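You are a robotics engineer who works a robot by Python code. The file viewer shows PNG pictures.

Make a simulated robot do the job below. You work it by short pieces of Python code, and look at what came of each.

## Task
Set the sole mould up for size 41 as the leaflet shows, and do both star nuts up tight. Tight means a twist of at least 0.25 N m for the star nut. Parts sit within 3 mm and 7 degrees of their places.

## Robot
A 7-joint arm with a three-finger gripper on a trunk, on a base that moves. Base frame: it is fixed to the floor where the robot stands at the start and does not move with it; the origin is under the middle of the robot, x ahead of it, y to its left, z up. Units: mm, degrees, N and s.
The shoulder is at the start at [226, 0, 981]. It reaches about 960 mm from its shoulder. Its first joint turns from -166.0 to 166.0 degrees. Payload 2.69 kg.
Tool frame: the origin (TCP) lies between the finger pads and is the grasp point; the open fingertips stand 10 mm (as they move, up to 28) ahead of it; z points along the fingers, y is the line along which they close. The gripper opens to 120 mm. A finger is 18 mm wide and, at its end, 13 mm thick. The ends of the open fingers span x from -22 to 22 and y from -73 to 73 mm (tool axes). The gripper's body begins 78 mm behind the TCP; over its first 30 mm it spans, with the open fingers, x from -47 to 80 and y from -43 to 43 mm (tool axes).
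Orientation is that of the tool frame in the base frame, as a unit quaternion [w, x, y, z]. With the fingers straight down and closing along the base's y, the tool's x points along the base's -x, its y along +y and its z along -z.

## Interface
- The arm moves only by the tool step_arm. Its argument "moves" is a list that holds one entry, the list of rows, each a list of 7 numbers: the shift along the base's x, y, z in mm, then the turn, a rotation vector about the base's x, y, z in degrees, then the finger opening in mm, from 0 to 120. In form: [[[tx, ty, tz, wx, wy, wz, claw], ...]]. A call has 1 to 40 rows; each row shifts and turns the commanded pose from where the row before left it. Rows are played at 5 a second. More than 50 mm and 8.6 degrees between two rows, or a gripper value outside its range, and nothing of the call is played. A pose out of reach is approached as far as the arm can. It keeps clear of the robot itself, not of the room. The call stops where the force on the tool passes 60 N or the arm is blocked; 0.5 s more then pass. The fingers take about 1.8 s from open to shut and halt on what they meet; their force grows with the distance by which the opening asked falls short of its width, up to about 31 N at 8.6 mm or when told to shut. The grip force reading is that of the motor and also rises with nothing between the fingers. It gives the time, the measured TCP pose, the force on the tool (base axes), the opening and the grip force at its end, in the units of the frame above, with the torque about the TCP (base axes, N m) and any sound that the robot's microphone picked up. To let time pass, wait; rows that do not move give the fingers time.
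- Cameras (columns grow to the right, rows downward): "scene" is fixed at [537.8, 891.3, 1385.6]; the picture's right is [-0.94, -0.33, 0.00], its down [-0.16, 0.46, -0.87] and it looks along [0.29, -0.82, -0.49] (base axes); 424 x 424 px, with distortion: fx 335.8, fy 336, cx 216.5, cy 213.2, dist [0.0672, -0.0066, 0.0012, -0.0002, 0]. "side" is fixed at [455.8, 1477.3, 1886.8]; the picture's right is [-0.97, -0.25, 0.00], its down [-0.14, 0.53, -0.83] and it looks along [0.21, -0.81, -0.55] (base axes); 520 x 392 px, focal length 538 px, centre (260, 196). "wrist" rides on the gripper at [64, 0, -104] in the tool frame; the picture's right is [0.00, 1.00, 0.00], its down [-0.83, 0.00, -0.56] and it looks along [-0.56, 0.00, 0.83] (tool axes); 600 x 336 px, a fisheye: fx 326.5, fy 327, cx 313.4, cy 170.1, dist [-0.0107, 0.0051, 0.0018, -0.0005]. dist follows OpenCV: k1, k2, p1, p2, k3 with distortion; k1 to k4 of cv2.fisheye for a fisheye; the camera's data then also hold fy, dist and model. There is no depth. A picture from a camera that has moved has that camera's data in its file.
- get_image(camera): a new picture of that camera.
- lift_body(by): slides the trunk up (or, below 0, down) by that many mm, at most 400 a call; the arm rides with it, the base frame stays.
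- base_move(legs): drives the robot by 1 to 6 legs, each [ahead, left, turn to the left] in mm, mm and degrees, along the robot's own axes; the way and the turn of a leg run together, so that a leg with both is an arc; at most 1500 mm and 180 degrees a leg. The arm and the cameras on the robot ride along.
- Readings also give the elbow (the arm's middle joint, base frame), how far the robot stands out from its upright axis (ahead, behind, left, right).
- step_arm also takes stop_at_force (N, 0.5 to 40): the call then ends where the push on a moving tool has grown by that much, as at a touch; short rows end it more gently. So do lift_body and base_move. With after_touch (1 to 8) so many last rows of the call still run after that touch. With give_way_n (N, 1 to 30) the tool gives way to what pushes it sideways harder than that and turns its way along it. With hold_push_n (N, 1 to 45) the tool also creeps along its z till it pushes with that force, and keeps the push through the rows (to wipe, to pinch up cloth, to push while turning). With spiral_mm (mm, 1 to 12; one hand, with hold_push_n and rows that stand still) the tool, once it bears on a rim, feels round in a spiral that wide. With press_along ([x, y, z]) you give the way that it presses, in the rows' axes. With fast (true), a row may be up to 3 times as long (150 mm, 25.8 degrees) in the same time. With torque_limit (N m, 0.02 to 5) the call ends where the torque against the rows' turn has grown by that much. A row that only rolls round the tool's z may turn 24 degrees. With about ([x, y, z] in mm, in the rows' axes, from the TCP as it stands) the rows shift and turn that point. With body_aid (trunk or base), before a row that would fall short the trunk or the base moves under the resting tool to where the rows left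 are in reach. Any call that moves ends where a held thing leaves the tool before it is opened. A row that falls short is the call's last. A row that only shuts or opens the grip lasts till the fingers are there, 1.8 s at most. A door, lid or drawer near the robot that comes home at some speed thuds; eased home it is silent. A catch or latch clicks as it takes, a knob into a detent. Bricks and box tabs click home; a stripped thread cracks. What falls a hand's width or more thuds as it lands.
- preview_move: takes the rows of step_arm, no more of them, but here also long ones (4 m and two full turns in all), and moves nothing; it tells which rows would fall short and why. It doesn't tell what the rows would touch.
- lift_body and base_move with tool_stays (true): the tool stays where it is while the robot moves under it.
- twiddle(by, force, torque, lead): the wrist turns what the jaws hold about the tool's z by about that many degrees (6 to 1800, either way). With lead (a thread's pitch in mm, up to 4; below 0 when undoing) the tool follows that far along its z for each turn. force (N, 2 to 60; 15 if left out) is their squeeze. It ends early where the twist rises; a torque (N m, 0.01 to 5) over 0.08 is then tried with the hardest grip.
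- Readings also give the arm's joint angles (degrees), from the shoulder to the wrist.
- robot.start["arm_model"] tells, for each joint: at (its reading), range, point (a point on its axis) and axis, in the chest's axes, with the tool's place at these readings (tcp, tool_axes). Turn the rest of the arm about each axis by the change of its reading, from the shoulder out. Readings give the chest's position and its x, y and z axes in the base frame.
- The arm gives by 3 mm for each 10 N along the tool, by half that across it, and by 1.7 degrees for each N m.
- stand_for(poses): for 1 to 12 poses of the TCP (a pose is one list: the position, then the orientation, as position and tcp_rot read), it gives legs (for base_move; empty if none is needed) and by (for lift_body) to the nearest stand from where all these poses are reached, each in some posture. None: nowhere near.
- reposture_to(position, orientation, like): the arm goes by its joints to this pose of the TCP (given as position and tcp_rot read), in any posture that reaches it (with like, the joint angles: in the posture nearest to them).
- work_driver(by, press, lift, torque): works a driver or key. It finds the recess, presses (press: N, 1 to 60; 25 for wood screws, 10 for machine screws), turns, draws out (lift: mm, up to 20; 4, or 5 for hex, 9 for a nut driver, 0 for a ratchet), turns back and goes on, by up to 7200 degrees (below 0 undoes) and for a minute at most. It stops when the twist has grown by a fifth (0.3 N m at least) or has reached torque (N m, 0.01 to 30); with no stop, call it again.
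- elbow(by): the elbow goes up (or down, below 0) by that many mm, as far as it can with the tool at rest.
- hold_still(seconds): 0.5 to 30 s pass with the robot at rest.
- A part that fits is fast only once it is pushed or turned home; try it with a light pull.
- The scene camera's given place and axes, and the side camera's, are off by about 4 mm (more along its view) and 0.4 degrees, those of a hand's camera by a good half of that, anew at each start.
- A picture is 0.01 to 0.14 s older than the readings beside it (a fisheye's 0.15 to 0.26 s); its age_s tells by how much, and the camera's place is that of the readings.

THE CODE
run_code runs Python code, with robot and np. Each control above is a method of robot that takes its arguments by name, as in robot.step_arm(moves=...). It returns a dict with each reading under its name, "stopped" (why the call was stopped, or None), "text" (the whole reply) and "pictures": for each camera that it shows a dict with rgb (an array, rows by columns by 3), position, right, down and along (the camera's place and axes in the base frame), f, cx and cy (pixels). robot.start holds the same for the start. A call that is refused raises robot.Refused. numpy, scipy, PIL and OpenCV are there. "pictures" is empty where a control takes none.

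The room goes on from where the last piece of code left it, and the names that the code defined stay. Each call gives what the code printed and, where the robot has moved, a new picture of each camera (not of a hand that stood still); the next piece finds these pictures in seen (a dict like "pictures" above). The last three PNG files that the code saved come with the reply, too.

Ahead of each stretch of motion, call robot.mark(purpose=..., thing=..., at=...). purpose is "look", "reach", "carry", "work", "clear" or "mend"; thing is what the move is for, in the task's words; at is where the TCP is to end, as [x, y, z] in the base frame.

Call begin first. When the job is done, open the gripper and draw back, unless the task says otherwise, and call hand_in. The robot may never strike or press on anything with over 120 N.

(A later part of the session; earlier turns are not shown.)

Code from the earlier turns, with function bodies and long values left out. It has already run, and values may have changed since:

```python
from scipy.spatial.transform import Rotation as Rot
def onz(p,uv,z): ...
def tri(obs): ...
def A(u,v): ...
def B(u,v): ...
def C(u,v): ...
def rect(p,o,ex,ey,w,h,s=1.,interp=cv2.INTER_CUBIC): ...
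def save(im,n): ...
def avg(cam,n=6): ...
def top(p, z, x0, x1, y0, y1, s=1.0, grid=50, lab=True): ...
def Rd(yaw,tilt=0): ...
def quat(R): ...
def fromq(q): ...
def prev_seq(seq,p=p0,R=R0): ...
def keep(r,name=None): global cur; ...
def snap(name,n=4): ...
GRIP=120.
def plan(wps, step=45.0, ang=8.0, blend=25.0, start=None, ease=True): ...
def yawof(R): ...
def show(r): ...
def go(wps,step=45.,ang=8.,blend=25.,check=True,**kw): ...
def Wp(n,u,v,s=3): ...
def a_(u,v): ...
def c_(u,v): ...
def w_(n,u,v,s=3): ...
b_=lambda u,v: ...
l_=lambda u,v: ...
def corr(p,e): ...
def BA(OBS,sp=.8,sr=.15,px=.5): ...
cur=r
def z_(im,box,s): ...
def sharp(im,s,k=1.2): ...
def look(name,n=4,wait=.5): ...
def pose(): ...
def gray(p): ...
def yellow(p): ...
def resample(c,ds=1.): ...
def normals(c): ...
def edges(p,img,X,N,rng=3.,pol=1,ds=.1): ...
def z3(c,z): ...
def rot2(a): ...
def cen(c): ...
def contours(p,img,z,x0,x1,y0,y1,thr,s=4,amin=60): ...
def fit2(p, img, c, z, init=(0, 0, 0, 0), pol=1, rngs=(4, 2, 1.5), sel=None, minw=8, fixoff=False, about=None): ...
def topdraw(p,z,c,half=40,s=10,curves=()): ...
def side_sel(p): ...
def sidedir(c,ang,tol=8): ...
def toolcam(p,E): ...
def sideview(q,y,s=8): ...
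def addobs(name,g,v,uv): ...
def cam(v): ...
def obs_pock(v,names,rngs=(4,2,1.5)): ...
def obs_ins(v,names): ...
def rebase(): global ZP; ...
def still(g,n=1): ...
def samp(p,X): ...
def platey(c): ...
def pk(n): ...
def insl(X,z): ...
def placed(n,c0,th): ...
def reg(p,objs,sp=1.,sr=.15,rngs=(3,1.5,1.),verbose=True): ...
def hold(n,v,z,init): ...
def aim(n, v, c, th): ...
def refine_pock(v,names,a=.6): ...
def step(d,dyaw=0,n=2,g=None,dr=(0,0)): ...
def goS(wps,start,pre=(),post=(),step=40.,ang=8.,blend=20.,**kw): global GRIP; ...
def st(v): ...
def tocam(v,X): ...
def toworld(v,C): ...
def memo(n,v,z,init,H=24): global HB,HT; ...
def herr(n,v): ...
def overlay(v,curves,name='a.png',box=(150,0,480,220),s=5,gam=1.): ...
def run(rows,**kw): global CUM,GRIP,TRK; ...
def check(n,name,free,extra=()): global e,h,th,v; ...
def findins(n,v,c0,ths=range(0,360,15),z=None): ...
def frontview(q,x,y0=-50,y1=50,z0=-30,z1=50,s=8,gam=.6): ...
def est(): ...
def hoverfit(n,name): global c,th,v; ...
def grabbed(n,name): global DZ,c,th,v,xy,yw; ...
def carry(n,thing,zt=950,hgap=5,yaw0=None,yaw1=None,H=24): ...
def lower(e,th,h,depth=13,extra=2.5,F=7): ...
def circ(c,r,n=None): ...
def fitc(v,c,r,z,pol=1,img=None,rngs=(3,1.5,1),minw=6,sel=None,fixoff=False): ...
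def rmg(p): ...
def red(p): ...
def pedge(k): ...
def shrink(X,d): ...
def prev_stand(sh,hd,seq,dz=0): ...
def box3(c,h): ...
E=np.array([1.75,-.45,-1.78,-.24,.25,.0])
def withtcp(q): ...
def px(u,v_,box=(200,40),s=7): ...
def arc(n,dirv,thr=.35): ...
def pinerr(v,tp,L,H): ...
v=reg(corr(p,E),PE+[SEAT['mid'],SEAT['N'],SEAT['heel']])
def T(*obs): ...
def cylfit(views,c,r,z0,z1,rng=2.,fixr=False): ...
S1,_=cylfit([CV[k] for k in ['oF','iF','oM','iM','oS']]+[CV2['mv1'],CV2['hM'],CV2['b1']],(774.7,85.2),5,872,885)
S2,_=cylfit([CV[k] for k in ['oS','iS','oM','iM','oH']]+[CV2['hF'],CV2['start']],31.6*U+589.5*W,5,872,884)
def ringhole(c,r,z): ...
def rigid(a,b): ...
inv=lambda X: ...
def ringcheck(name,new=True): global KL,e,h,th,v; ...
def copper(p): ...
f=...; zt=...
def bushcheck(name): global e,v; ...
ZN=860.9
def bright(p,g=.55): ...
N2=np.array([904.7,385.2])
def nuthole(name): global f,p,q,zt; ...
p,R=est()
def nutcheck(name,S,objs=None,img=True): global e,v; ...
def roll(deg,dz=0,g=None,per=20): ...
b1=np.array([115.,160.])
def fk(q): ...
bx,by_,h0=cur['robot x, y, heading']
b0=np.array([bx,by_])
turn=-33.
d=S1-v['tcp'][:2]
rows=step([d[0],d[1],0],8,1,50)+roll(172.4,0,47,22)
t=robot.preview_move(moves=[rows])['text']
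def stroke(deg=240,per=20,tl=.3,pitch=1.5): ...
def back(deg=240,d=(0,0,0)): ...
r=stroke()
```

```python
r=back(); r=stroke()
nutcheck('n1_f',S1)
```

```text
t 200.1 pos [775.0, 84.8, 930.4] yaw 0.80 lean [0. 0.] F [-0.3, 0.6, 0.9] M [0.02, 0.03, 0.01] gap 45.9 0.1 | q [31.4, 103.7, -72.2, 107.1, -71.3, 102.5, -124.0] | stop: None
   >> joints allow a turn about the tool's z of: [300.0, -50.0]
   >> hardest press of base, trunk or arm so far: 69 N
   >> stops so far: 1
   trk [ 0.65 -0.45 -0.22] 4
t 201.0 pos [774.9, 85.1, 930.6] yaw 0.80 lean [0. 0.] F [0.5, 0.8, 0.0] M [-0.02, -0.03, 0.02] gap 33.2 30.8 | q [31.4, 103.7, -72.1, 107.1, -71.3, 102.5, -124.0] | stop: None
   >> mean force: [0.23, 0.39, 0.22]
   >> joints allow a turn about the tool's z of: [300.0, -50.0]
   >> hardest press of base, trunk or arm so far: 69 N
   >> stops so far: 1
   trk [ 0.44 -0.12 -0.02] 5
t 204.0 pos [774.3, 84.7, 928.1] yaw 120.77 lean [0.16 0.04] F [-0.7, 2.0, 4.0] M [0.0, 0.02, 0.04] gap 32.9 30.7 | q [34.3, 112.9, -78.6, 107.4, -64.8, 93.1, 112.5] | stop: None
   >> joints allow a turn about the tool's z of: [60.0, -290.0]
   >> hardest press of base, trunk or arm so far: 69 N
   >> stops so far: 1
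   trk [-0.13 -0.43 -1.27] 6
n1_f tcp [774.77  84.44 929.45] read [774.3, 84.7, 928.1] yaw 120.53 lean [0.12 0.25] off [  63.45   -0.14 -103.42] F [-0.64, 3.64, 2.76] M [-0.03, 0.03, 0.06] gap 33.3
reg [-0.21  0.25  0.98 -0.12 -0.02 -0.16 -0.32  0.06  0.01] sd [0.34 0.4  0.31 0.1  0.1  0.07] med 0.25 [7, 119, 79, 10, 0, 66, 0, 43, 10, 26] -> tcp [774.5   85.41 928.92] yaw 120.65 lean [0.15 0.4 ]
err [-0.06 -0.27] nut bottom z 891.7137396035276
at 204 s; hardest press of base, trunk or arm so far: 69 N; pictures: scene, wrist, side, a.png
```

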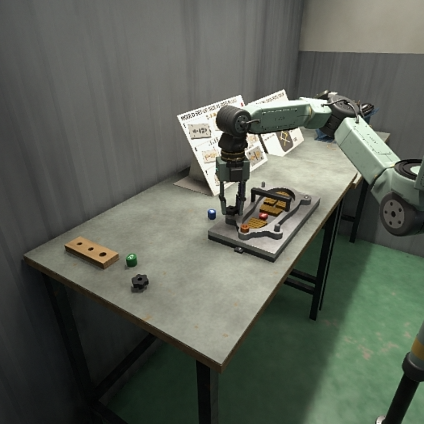

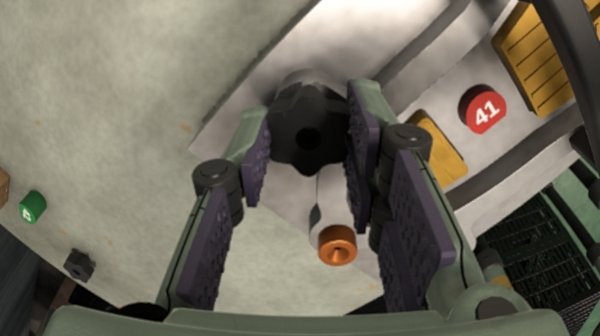

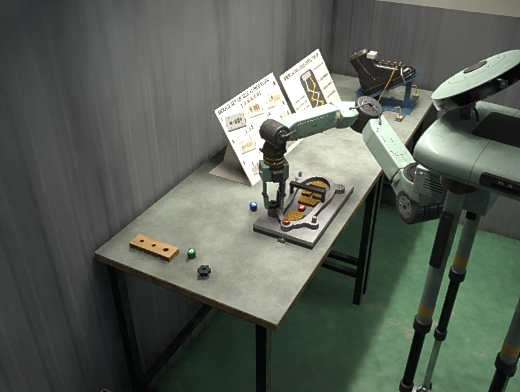

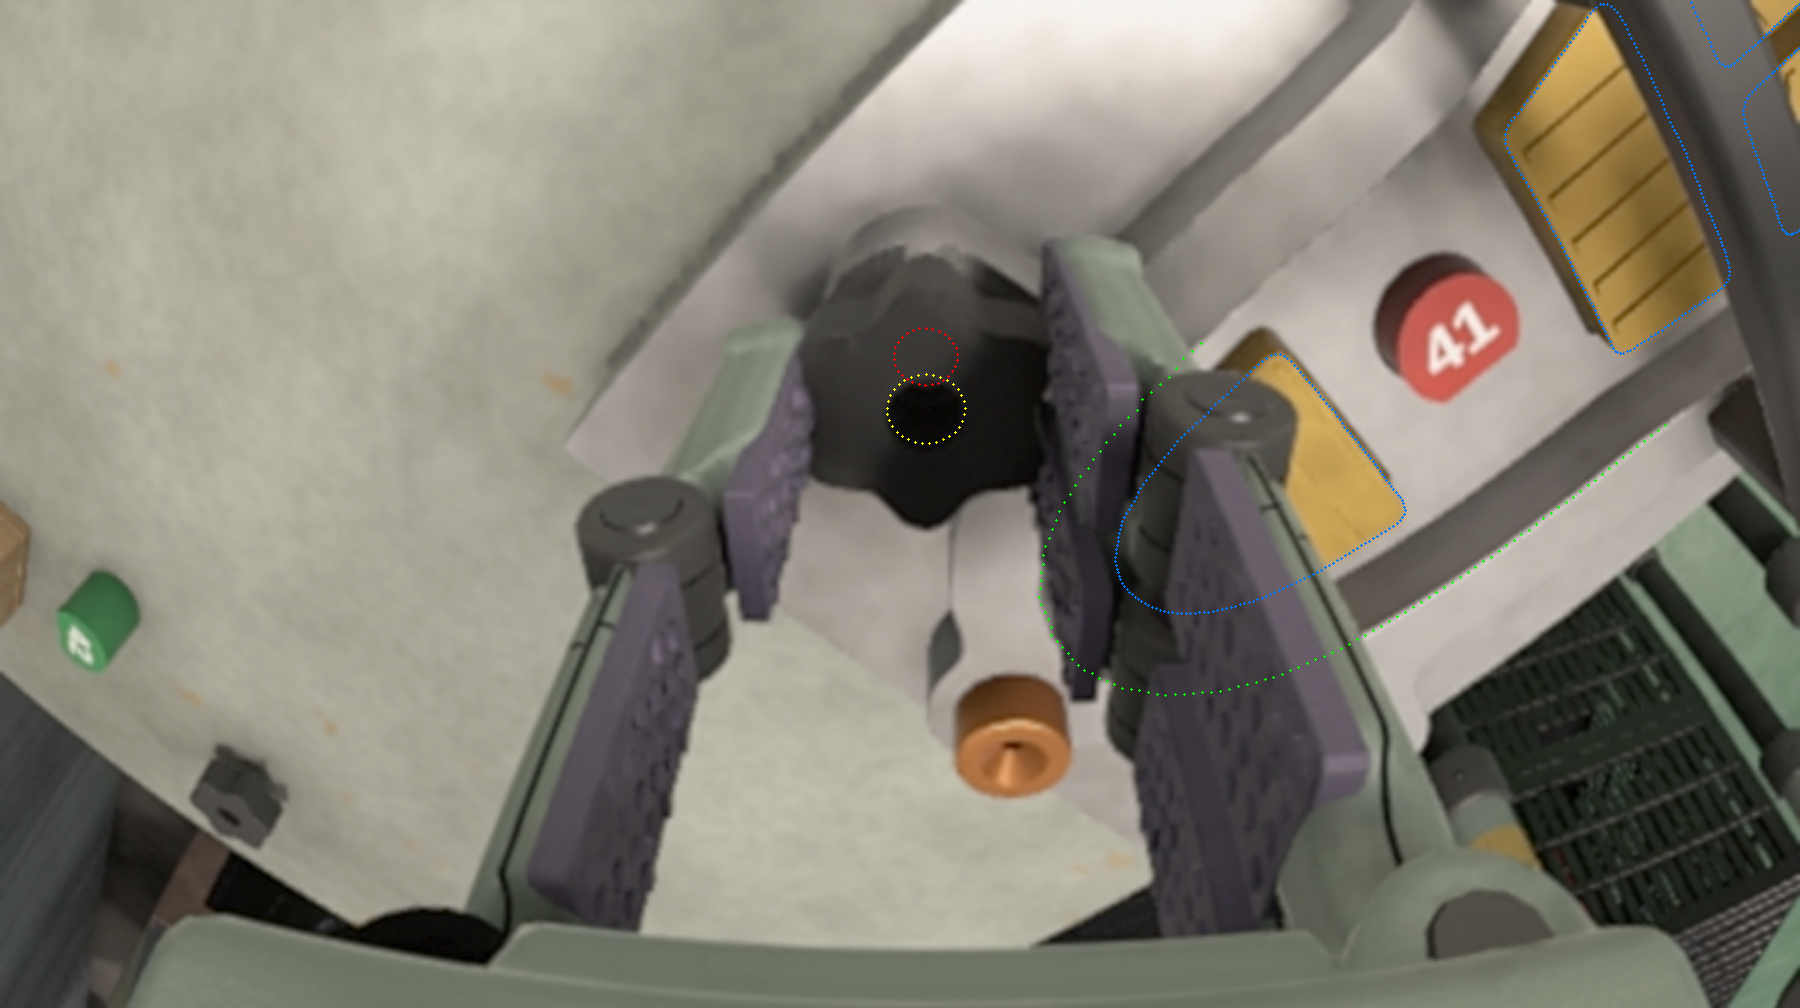

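```python
for per in [18,12,10]:
    r=back()
    if r is None or r['stopped']: break
    r=stroke(per=per,tl=.25)
    if r is None or r['stopped'] or abs(r['wrist_torque'][2])>.15 or abs(yawof(fromq(r['tcp_rot']))-120.8)>3: break
nutcheck('n1_g',S1)
```

```text
t 207.8 pos [774.8, 84.4, 928.1] yaw 1.15 lean [ 0.   -0.11] F [0.2, -0.5, 0.6] M [0.01, -0.03, 0.03] gap 46.0 0.0 | q [32.0, 105.3, -73.5, 107.1, -70.3, 100.8, -124.8] | stop: None
   >> joints allow a turn about the tool's z of: [300.0, -50.0]
   >> hardest press of base, trunk or arm so far: 69 N
   >> stops so far: 1
   trk [ 0.31 -0.63 -1.09] 7
t 208.5 pos [774.7, 84.9, 928.3] yaw 1.15 lean [ 0.   -0.11] F [0.6, 0.5, 0.2] M [0.03, 0.01, 0.0] gap 33.1 30.4 | q [31.9, 105.2, -73.4, 107.1, -70.3, 100.8, -124.7] | stop: None
   >> mean force: [0.01, 0.76, -0.2]
   >> joints allow a turn about the tool's z of: [300.0, -50.0]
   >> hardest press of base, trunk or arm so far: 69 N
   >> stops so far: 1
   trk [ 0.19 -0.11 -0.77] 8
t 211.7 pos [773.9, 84.8, 927.5] yaw 120.82 lean [0.21 0.14] F [-0.4, 2.8, 4.9] M [0.03, 0.09, 0.02] gap 33.1 31.0 | q [33.8, 111.1, -77.5, 107.5, -66.2, 94.7, 113.3] | stop: None
   >> joints allow a turn about the tool's z of: [60.0, -290.0]
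   >> hardest press of base, trunk or arm so far: 69 N
   >> stops so far: 1
   trk [-0.54 -0.19 -0.51] 9
t 215.2 pos [774.6, 84.5, 927.4] yaw 1.03 lean [0. 0.] F [-0.7, -0.4, 0.4] M [0.0, 0.03, 0.03] gap 46.0 0.1 | q [32.2, 105.5, -73.8, 107.3, -70.1, 100.3, -124.9] | stop: None
   >> joints allow a turn about the tool's z of: [300.0, -50.0]
   >> hardest press of base, trunk or arm so far: 69 N
   >> stops so far: 1
   trk [ 0.14 -0.44 -0.55] 10
t 216.2 pos [773.3, 84.8, 928.1] yaw 1.03 lean [0. 0.] F [-0.5, 0.2, 0.0] M [0.03, 0.03, -0.02] gap 33.0 30.7 | q [32.1, 105.5, -73.8, 107.3, -70.1, 100.3, -124.8] | stop: None
   >> mean force: [-0.19, 0.83, -0.05]
   >> joints allow a turn about the tool's z of: [300.0, -50.0]
   >> hardest press of base, trunk or arm so far: 69 N
   >> stops so far: 1
   trk [-1.05 -0.13  0.14] 11
t 220.6 pos [774.2, 84.1, 926.2] yaw 120.67 lean [ 0.26 -0.01] F [-3.1, -0.8, 3.8] M [0.07, -0.03, 0.0] gap 33.0 30.9 | q [33.8, 111.1, -77.9, 107.6, -66.3, 94.4, 113.4] | stop: None
   >> joints allow a turn about the tool's z of: [60.0, -290.0]
   >> hardest press of base, trunk or arm so far: 69 N
   >> stops so far: 1
   trk [-0.14 -0.76 -0.7 ] 12
t 223.9 pos [774.8, 84.3, 925.7] yaw 1.15 lean [ 0.   -0.34] F [0.4, 0.3, 0.1] M [-0.03, 0.01, -0.02] gap 46.0 0.1 | q [32.0, 105.4, -74.2, 107.6, -70.5, 100.1, -124.8] | stop: None
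   >> joints allow a turn about the tool's z of: [300.0, -50.0]
   >> hardest press of base, trunk or arm so far: 69 N
   >> stops so far: 1
   trk [ 0.42 -0.52 -1.11] 13
t 224.8 pos [774.8, 84.3, 925.7] yaw 0.57 lean [ 0.   -0.34] F [0.0, 0.2, -0.8] M [-0.01, 0.02, -0.02] gap 33.2 30.0 | q [32.0, 105.4, -74.3, 107.6, -70.5, 100.1, -124.3] | stop: None
   >> mean force: [0.04, 0.06, 0.22]
   >> joints allow a turn about the tool's z of: [300.0, -50.0]
   >> hardest press of base, trunk or arm so far: 69 N
   >> stops so far: 1
   trk [ 0.39 -0.48 -1.03] 14
t 230.4 pos [774.7, 85.0, 924.4] yaw 120.77 lean [0.11 0.2 ] F [-3.0, 0.7, -2.3] M [-0.02, -0.09, -0.02] gap 33.2 30.4 | q [34.2, 111.8, -78.5, 107.9, -65.8, 93.3, 112.9] | stop: None
   >> joints allow a turn about the tool's z of: [60.0, -290.0]
   >> hardest press of base, trunk or arm so far: 69 N
   >> stops so far: 1
   trk [ 0.27  0.21 -1.24] 15
n1_g tcp [774.57  84.67 924.99] read [774.7, 85.0, 924.4] yaw 120.94 lean [0.17 0.23] off [  63.46   -0.13 -103.43] F [-1.89, 0.83, -4.12] M [-0.06, 0.0, -0.04] gap 33.2
reg [-0.9  -0.04  1.04  0.03  0.03 -0.02 -0.14  0.03  0.16] sd [0.3  0.38 0.29 0.1  0.09 0.07] med 0.2 [0, 165, 76, 1, 0, 64, 0, 44, 13, 35] -> tcp [775.02  85.53 924.07] yaw 120.97 lean [0.17 0.2 ]
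err [ 0.48 -0.28] nut bottom z 886.8707050014938
at 231 s; hardest press of base, trunk or arm so far: 69 N; pictures: scene, wrist, side, a.png
```

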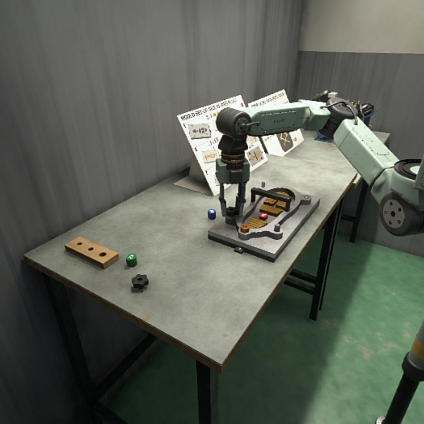

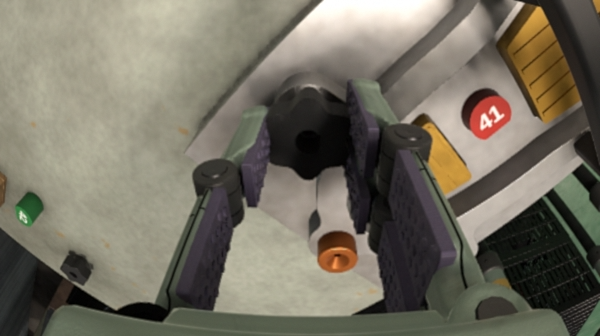

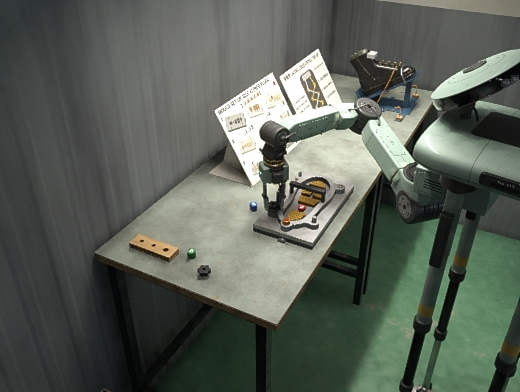

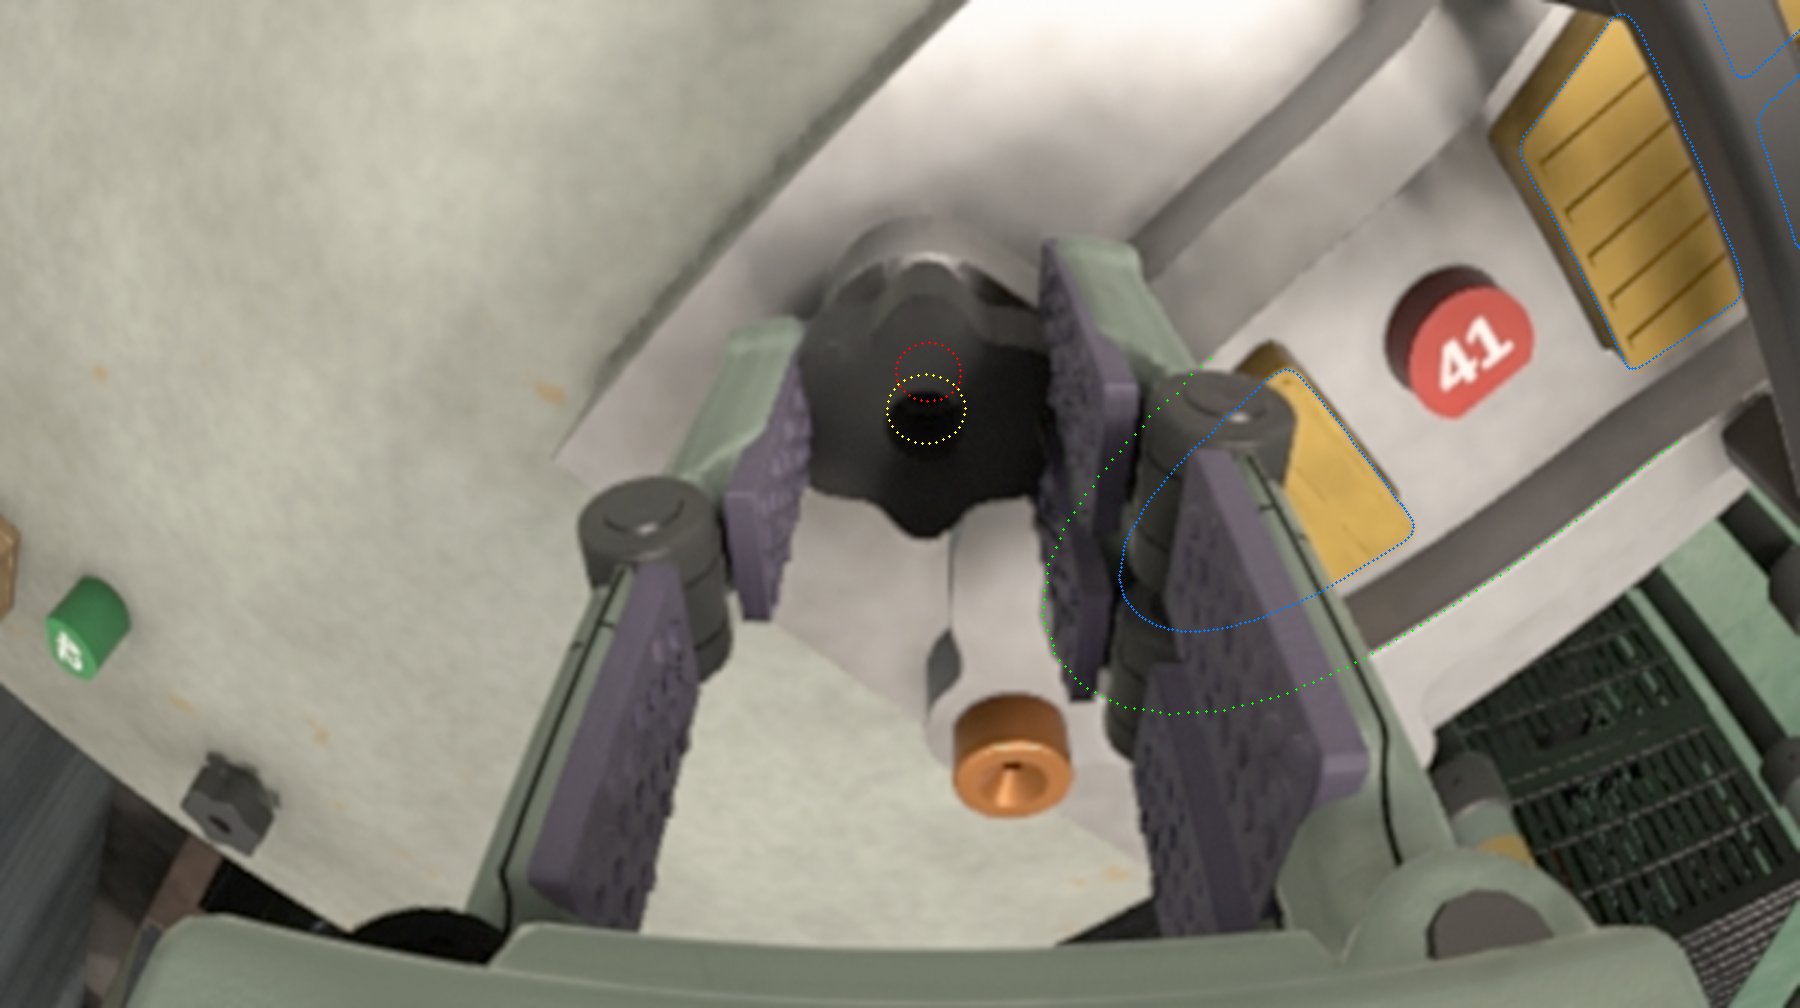

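```python
r=back(d=(0,.4,.8))
r=stroke(per=8,tl=.35)
r=keep(robot.hold_still(seconds=.5)); show(r)
```

```text
t 235.1 pos [773.9, 84.4, 927.1] yaw 0.92 lean [ 0.   -0.23] F [-1.0, 1.0, -0.3] M [0.01, 0.0, -0.02] gap 45.7 0.1 | q [32.2, 106.0, -74.3, 107.3, -69.9, 99.9, -124.8] | stop: None
   >> joints allow a turn about the tool's z of: [300.0, -50.0]
   >> hardest press of base, trunk or arm so far: 69 N
   >> stops so far: 1
   trk [-0.49 -0.74  0.62] 16
t 235.8 pos [773.8, 84.9, 927.0] yaw 0.92 lean [ 0.   -0.11] F [-0.3, 1.7, 0.1] M [0.07, 0.01, 0.04] gap 33.2 28.8 | q [32.2, 106.0, -74.3, 107.3, -69.9, 99.8, -124.8] | stop: None
   >> mean force: [0.21, 0.55, 0.19]
   >> joints allow a turn about the tool's z of: [300.0, -50.0]
   >> hardest press of base, trunk or arm so far: 69 N
   >> stops so far: 1
   trk [-0.56 -0.23  0.49] 17
t 238.0 pos [774.0, 84.6, 926.8] yaw -58.15 lean [-0.21 -0.14] F [1.3, 0.6, 0.4] M [0.07, 0.08, -0.34] gap 32.8 31.0 | q [33.5, 110.8, -77.7, 107.3, -66.3, 95.0, -67.9] | stop: stopped in row 9: the torque grew by the amount asked; the commanded pose is now the measured one
   >> joints allow a turn about the tool's z of: [240.0, -110.0]
   >> hardest press of base, trunk or arm so far: 69 N
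   >> stops so far: 1
   >> stopped in row 9: the torque grew by the amount asked; the commanded pose is now the measured one
   trk [0. 0. 0.] 1
t 238.5 pos [774.0, 84.6, 926.8] yaw -57.80 lean [-0.26  0.01] F [-0.7, -0.1, -0.2] M [0.04, -0.21, -0.33] gap 32.8 30.7 | q [33.5, 110.8, -77.7, 107.3, -66.3, 95.0, -68.1] | stop: None
   >> mean force: [-0.31, 0.65, 0.03]
   >> hardest press of base, trunk or arm so far: 69 N
   >> stops so far: 1
at 239 s; hardest press of base, trunk or arm so far: 69 N; pictures: scene, wrist, side
```

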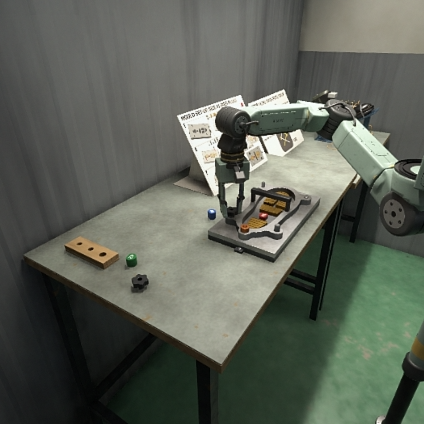

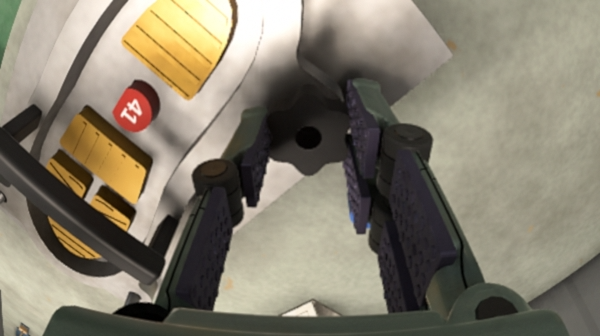

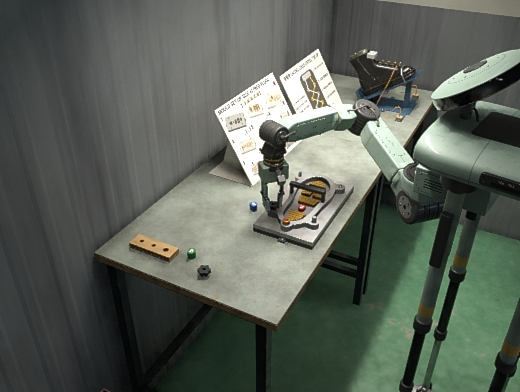

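```python
def snug(target=.48,stepd=1.5,nmax=8):
    for i in range(nmax):
        r=keep(robot.step_arm(moves=[step([0,0,0],-stepd,1,22)]))
        print(i,'t',r['t'],'yaw %.2f'%yawof(fromq(r['tcp_rot'])),'q7',r['joint angles'][6],'M',r['wrist_torque'],'F',r['contact_force'],'gap',r['finger_gap'],r['stopped'],[l for l in r['text'].split('\n') if 'sound' in l or 'crack' in l or 'click' in l])
        if abs(r['wrist_torque'][2])>=target or r['stopped']: break
    return r
r=snug(nmax=3)
```

```text
0 t 239.0 yaw -58.05 q7 -67.9 M [-0.03, -0.04, 0.31] F [1.4, -2.3, -0.1] gap 32.8 None []
1 t 239.4 yaw -58.98 q7 -66.9 M [0.04, -0.04, 0.55] F [1.0, -2.5, 0.1] gap 32.8 None []
at 239 s; hardest press of base, trunk or arm so far: 69 N; pictures: scene, wrist, side
```

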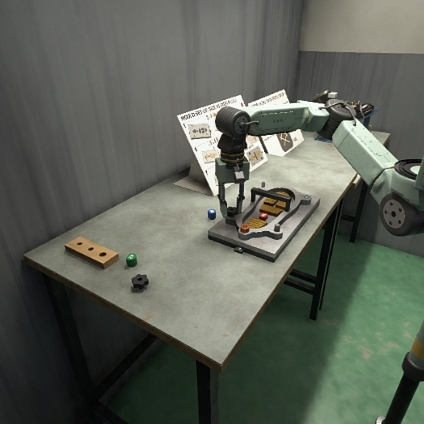

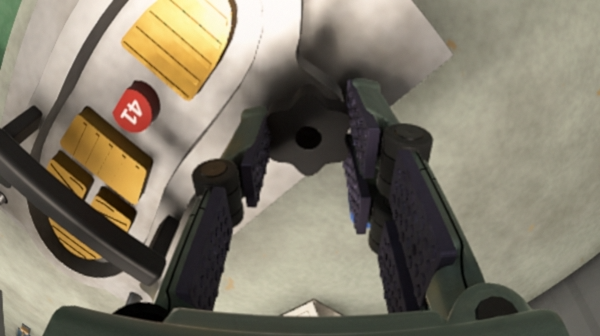

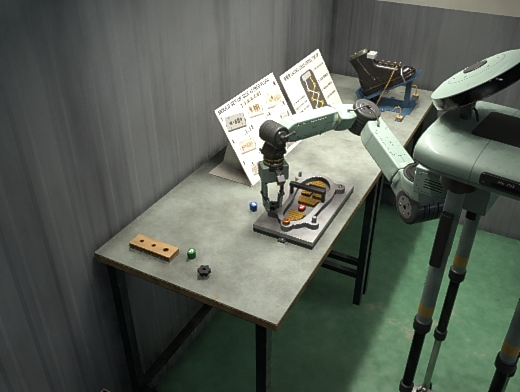

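```python
r=keep(robot.hold_still(seconds=.5)); show(r)
p_,R_=pose()
print(prev_seq([((775,85,960),Rd(-59)),((N2[0],N2[1],950),Rd(-46)),((N2[0],N2[1],877),Rd(-46)),((N2[0]-30,N2[1]-50,990),Rd(-46)),((S2[0],S2[1],990),Rd(-25)),((S2[0],S2[1],926),Rd(-25)),((S2[0],S2[1],926),Rd(-145)),((S2[0],S2[1],926),Rd(-265))],p_,R_))
if r['wrist_torque'][2]>.4:
    robot.mark(purpose='clear',thing='first star nut',at=[774.5,85,960])
    TRK=[]; r=run(still(48,1))
    p_,R_=pose(); p_=(p_+np.array(r['position']))/2
    robot.mark(purpose='reach',thing='second star nut',at=[float(N2[0]),float(N2[1]),877.])
    r=goS([((p_[0],p_[1],968),Rd(-59),48),((N2[0]-8,N2[1]-20,945),Rd(-46),48),((N2[0],N2[1],898),Rd(-46),48)],start=(p_,R_),blend=22)
    nuthole('n2_a')
```

```text
t 239.9 pos [774.0, 84.6, 926.7] yaw -59.33 lean [-0.06 -0.1 ] F [0.5, -0.9, 0.5] M [0.04, -0.43, 0.45] gap 33.5 30.9 | q [33.6, 111.0, -77.8, 107.3, -66.2, 94.8, -66.6] | stop: None
   >> mean force: [0.67, -1.31, 0.1]
   >> hardest press of base, trunk or arm so far: 69 N
   >> stops so far: 1
every row is in reach
t 240.4 pos [773.9, 84.7, 926.7] yaw -60.16 lean [0. 0.] F [-0.7, 0.6, 0.0] M [0.0, 0.02, -0.01] gap 48.1 0.1 | q [33.6, 111.1, -77.9, 107.4, -66.1, 94.7, -65.8] | stop: None
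   >> mean force: [-0.3, -0.59, -0.09]
   >> joints allow a turn about the tool's z of: [240.0, -110.0]
   >> hardest press of base, trunk or arm so far: 69 N
   >> stops so far: 1
   trk [0. 0. 0.] 1
t 243.3 pos [903.0, 383.8, 897.7] yaw -46.16 lean [-0.04 -0.11] F [0.0, 0.0, 0.5] M [-0.02, 0.0, 0.0] gap 48.1 0.0 | q [-23.6, 106.1, -93.4, 54.1, -74.9, 96.8, -78.7] | stop: None
   >> joints allow a turn about the tool's z of: [260.0, -90.0]
   >> hardest press of base, trunk or arm so far: 69 N
   >> stops so far: 1
   trk [-0.74 -0.81 -0.12] 2
n2_a tcp [903.22 386.73 897.04] read [903.0, 383.9, 897.5] yaw -46.20 lean [ 0.06 -0.01] off [  63.49   -0.1  -103.42] F [-0.05, 0.3, -0.2] M [0.01, 0.0, -0.02] gap 48.1
nut hole in tool [-0.48  0.28  5.27  0.2  60.  ] 36.368143053410336
at 244 s; hardest press of base, trunk or arm so far: 69 N; pictures: scene, wrist, side, a.png
```

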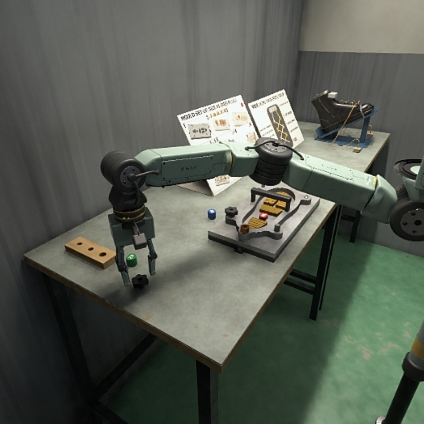

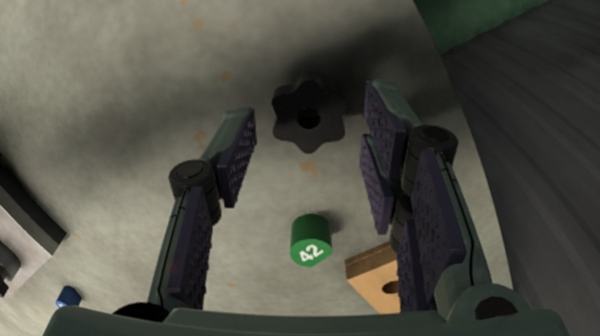

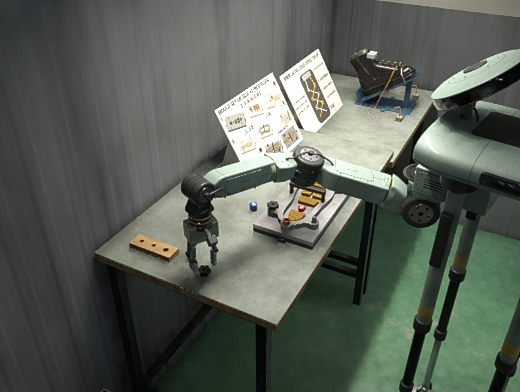

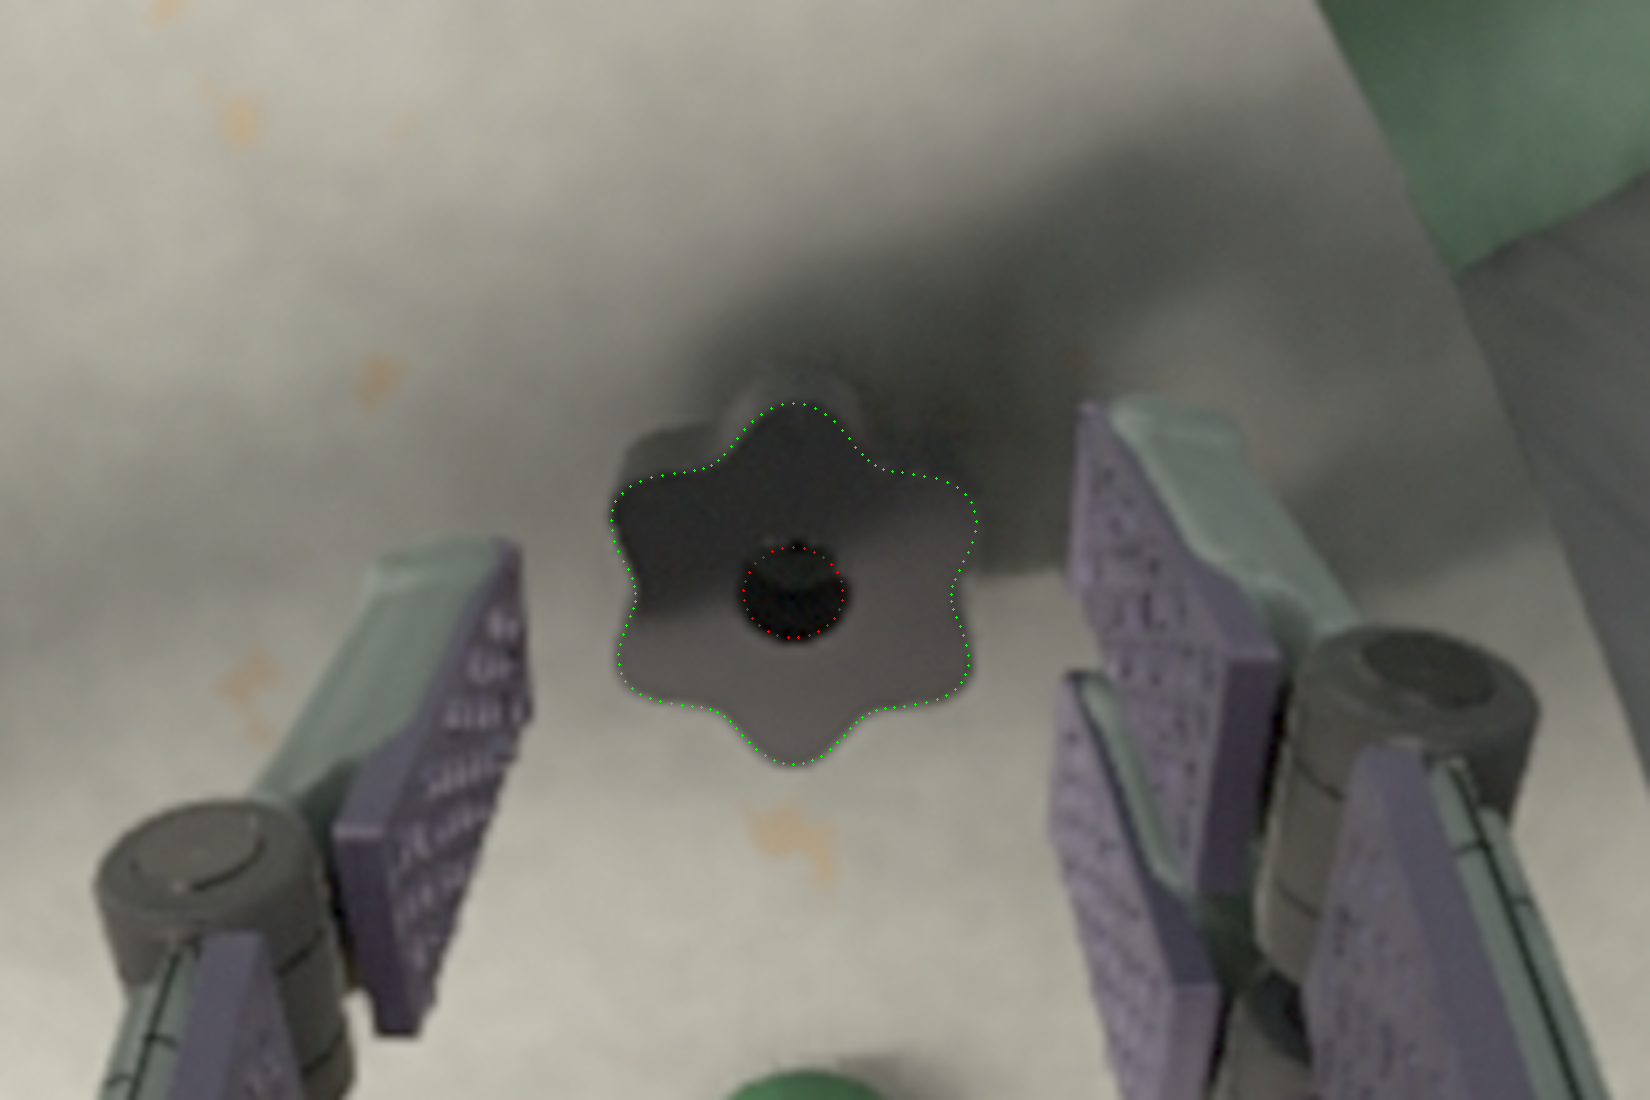

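```python
d=p['R'].apply([f[0]-.3,f[1]-.4,0]); d[2]=-(zt-15.7)
r=run(step(d,0,3,46)+still(46,1)+still(22,1))
p=look('n2_b'); q=toolcam(p,E); zt=(p['tcp'][2]+cur['position'][2])/2-ZN
for z_ in [zt-1,zt,zt+1]:
    print(z_,fitc(bright(q),(0,0),5.2,z_,minw=4,rngs=(4,2,1)))
f=fitc(bright(q),(0,0),5.2,zt,minw=4,rngs=(4,2,1))
t=np.radians(np.arange(0,360,3)); rr=17.1+2*np.cos(6*t)
overlay(q,[z3(circ(f,5.2),zt),z3(f[:2]+np.c_[rr*np.cos(t),rr*np.sin(t)],zt)],box=(150,0,480,220),s=5,gam=.55)
```

```text
t 245.6 pos [903.7, 384.3, 876.6] yaw -46.16 lean [0. 0.] F [0.2, -0.1, -0.2] M [-0.02, -0.01, -0.03] gap 32.5 31.0 | q [-22.8, 104.7, -93.9, 56.0, -75.7, 95.0, -77.9] | stop: None
   >> mean force: [0.07, 0.06, -0.22]
   >> joints allow a turn about the tool's z of: [260.0, -90.0]
   >> hardest press of base, trunk or arm so far: 69 N
   >> stops so far: 1
   trk [-0.33  0.23 -0.37] 3
n2_b tcp [903.81 384.98 876.69] read [903.7, 384.3, 876.6] yaw -46.09 lean [ 0.07 -0.08] off [  63.49   -0.09 -103.42] F [0.73, 0.01, -0.1] M [-0.01, 0.0, 0.0] gap 32.5
14.746333565842974 [ 0.26  0.47  5.27  0.24 60.  ]
15.746333565842974 [-0.28  0.45  5.32  0.24 60.  ]
16.746333565842974 [-0.81  0.45  5.36  0.24 60.  ]
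at 246 s; hardest press of base, trunk or arm so far: 69 N; pictures: scene, wrist, side, a.png
```

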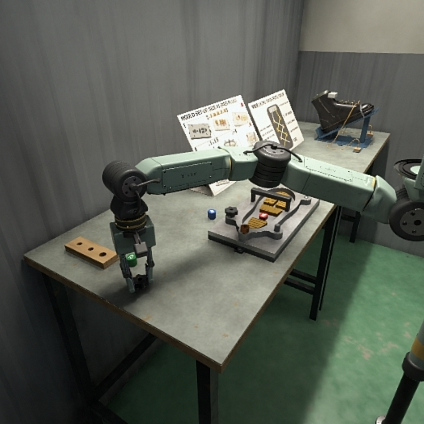

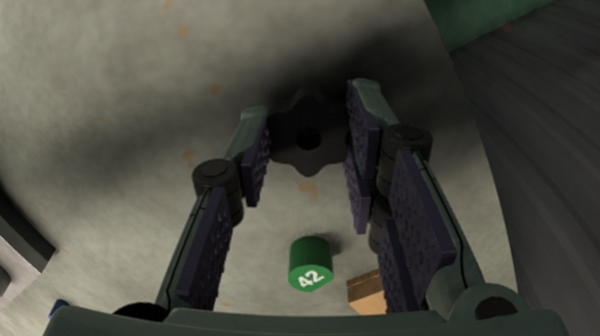

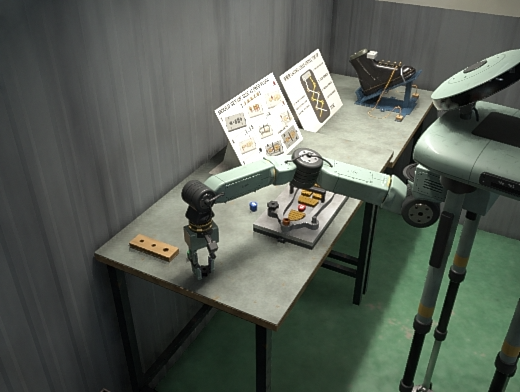

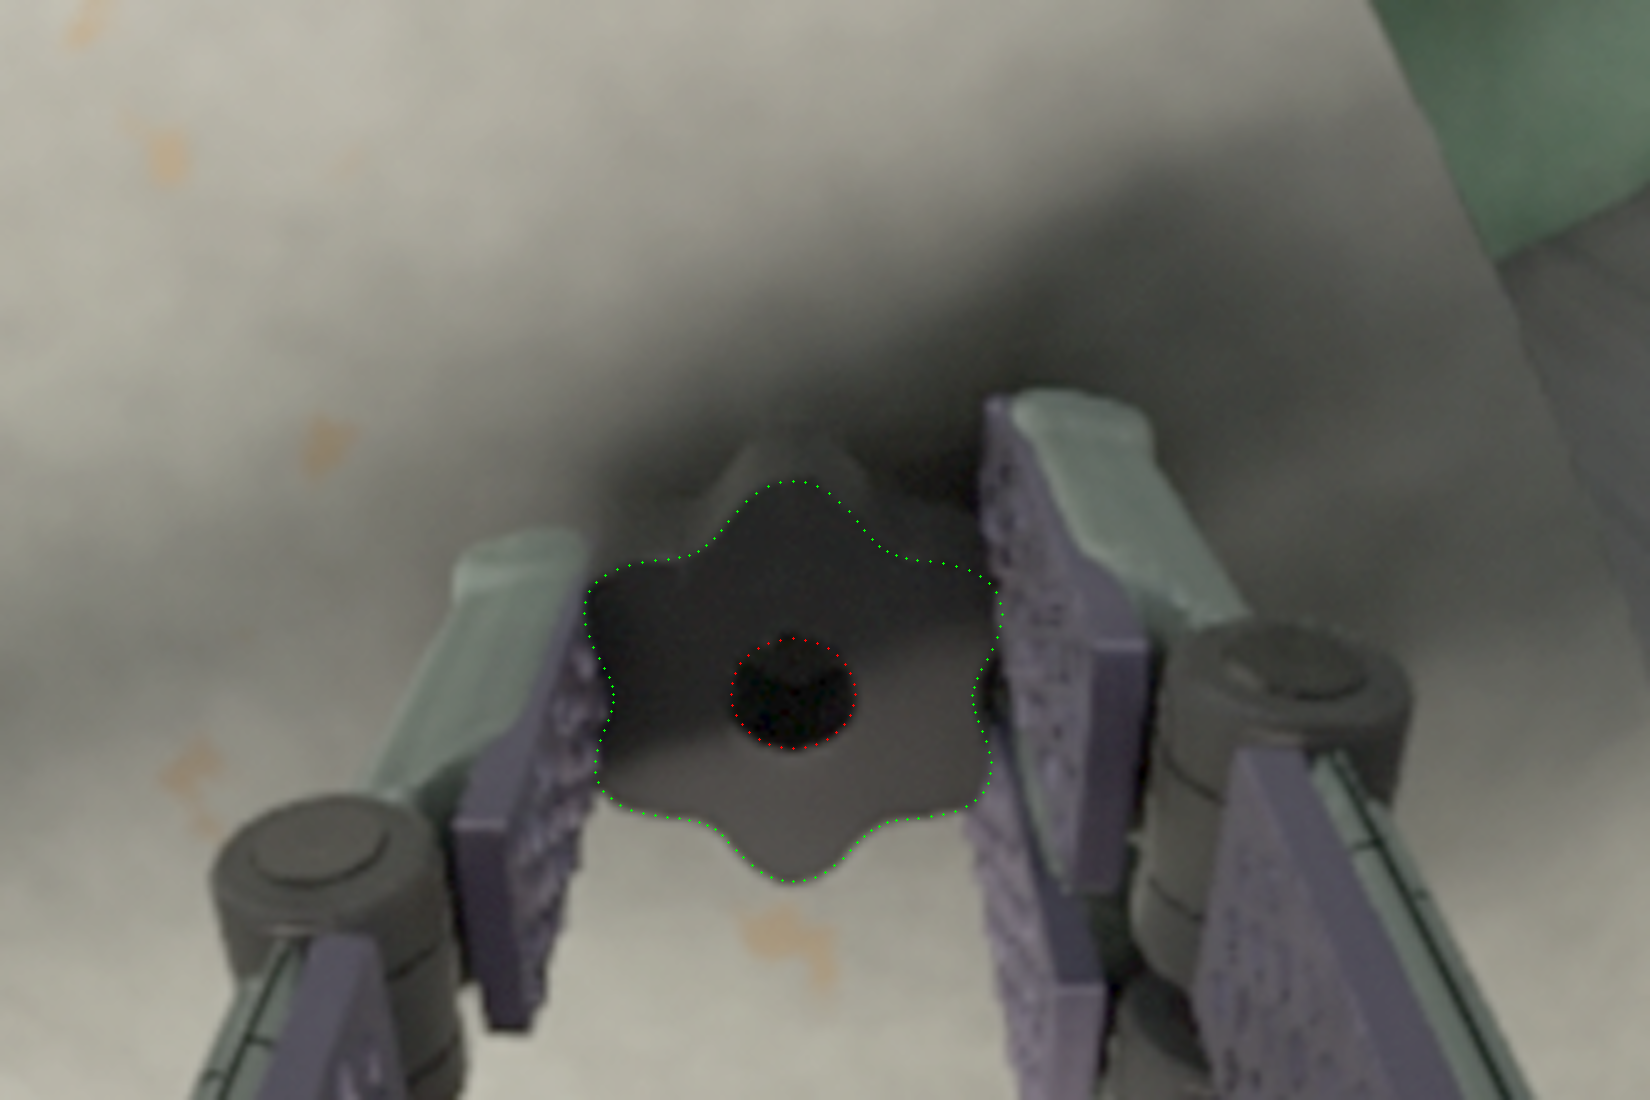

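```python
tp=np.array([f[0],f[1],zt])
robot.mark(purpose='carry',thing='second star nut',at=[float(S2[0]),float(S2[1]),932.4])
p_,R_=est(); Y2=-25.
o=Rd(Y2).apply([tp[0],tp[1],0]); T2=S2-o[:2]
r=goS([((p_[0],p_[1],935),Rd(-46),22),((735,128,992),Rd(-35),22),((T2[0],T2[1],992),Rd(Y2),22),((T2[0],T2[1],939.5),Rd(Y2),22)],start=(p_,R_),blend=25)
print(r['elbow'],r['trunk travel left (down, up)'])
nutcheck('n2_c',S2)
```

```text
t 250.4 pos [583.2, -103.7, 939.9] yaw -25.07 lean [-0.17  0.27] F [0.1, -0.1, 0.4] M [-0.01, -0.02, -0.01] gap 32.5 31.2 | q [82.0, 106.5, -62.2, 129.8, -59.0, 99.4, -123.4] | stop: None
   >> joints allow a turn about the tool's z of: [30.0, -50.0]
   >> hardest press of base, trunk or arm so far: 69 N
   >> stops so far: 1
   trk [1.15 1.6  0.3 ] 4
[269.8, -262.3, 1098.0] [-560.0, 53.0]
n2_c tcp [ 584.43 -105.9   941.2 ] read [583.2, -103.6, 940.3] yaw -25.20 lean [-0.14  0.06] off [  63.46   -0.11 -103.43] F [0.09, -0.02, -0.53] M [0.03, 0.01, 0.01] gap 32.5
reg [ 0.98 -0.25 -0.03  0.06  0.03 -0.1   0.08  0.03  0.06] sd [0.29 0.32 0.24 0.08 0.07 0.03] med 0.22 [60, 194, 101, 17, 90, 110, 60, 0, 26, 47] -> tcp [ 584.57 -104.81  941.03] yaw -25.09 lean [-0.2   0.06]
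err [2.78 1.06] nut bottom z 903.7819507513284
at 251 s; hardest press of base, trunk or arm so far: 69 N; pictures: scene, wrist, side, a.png
```

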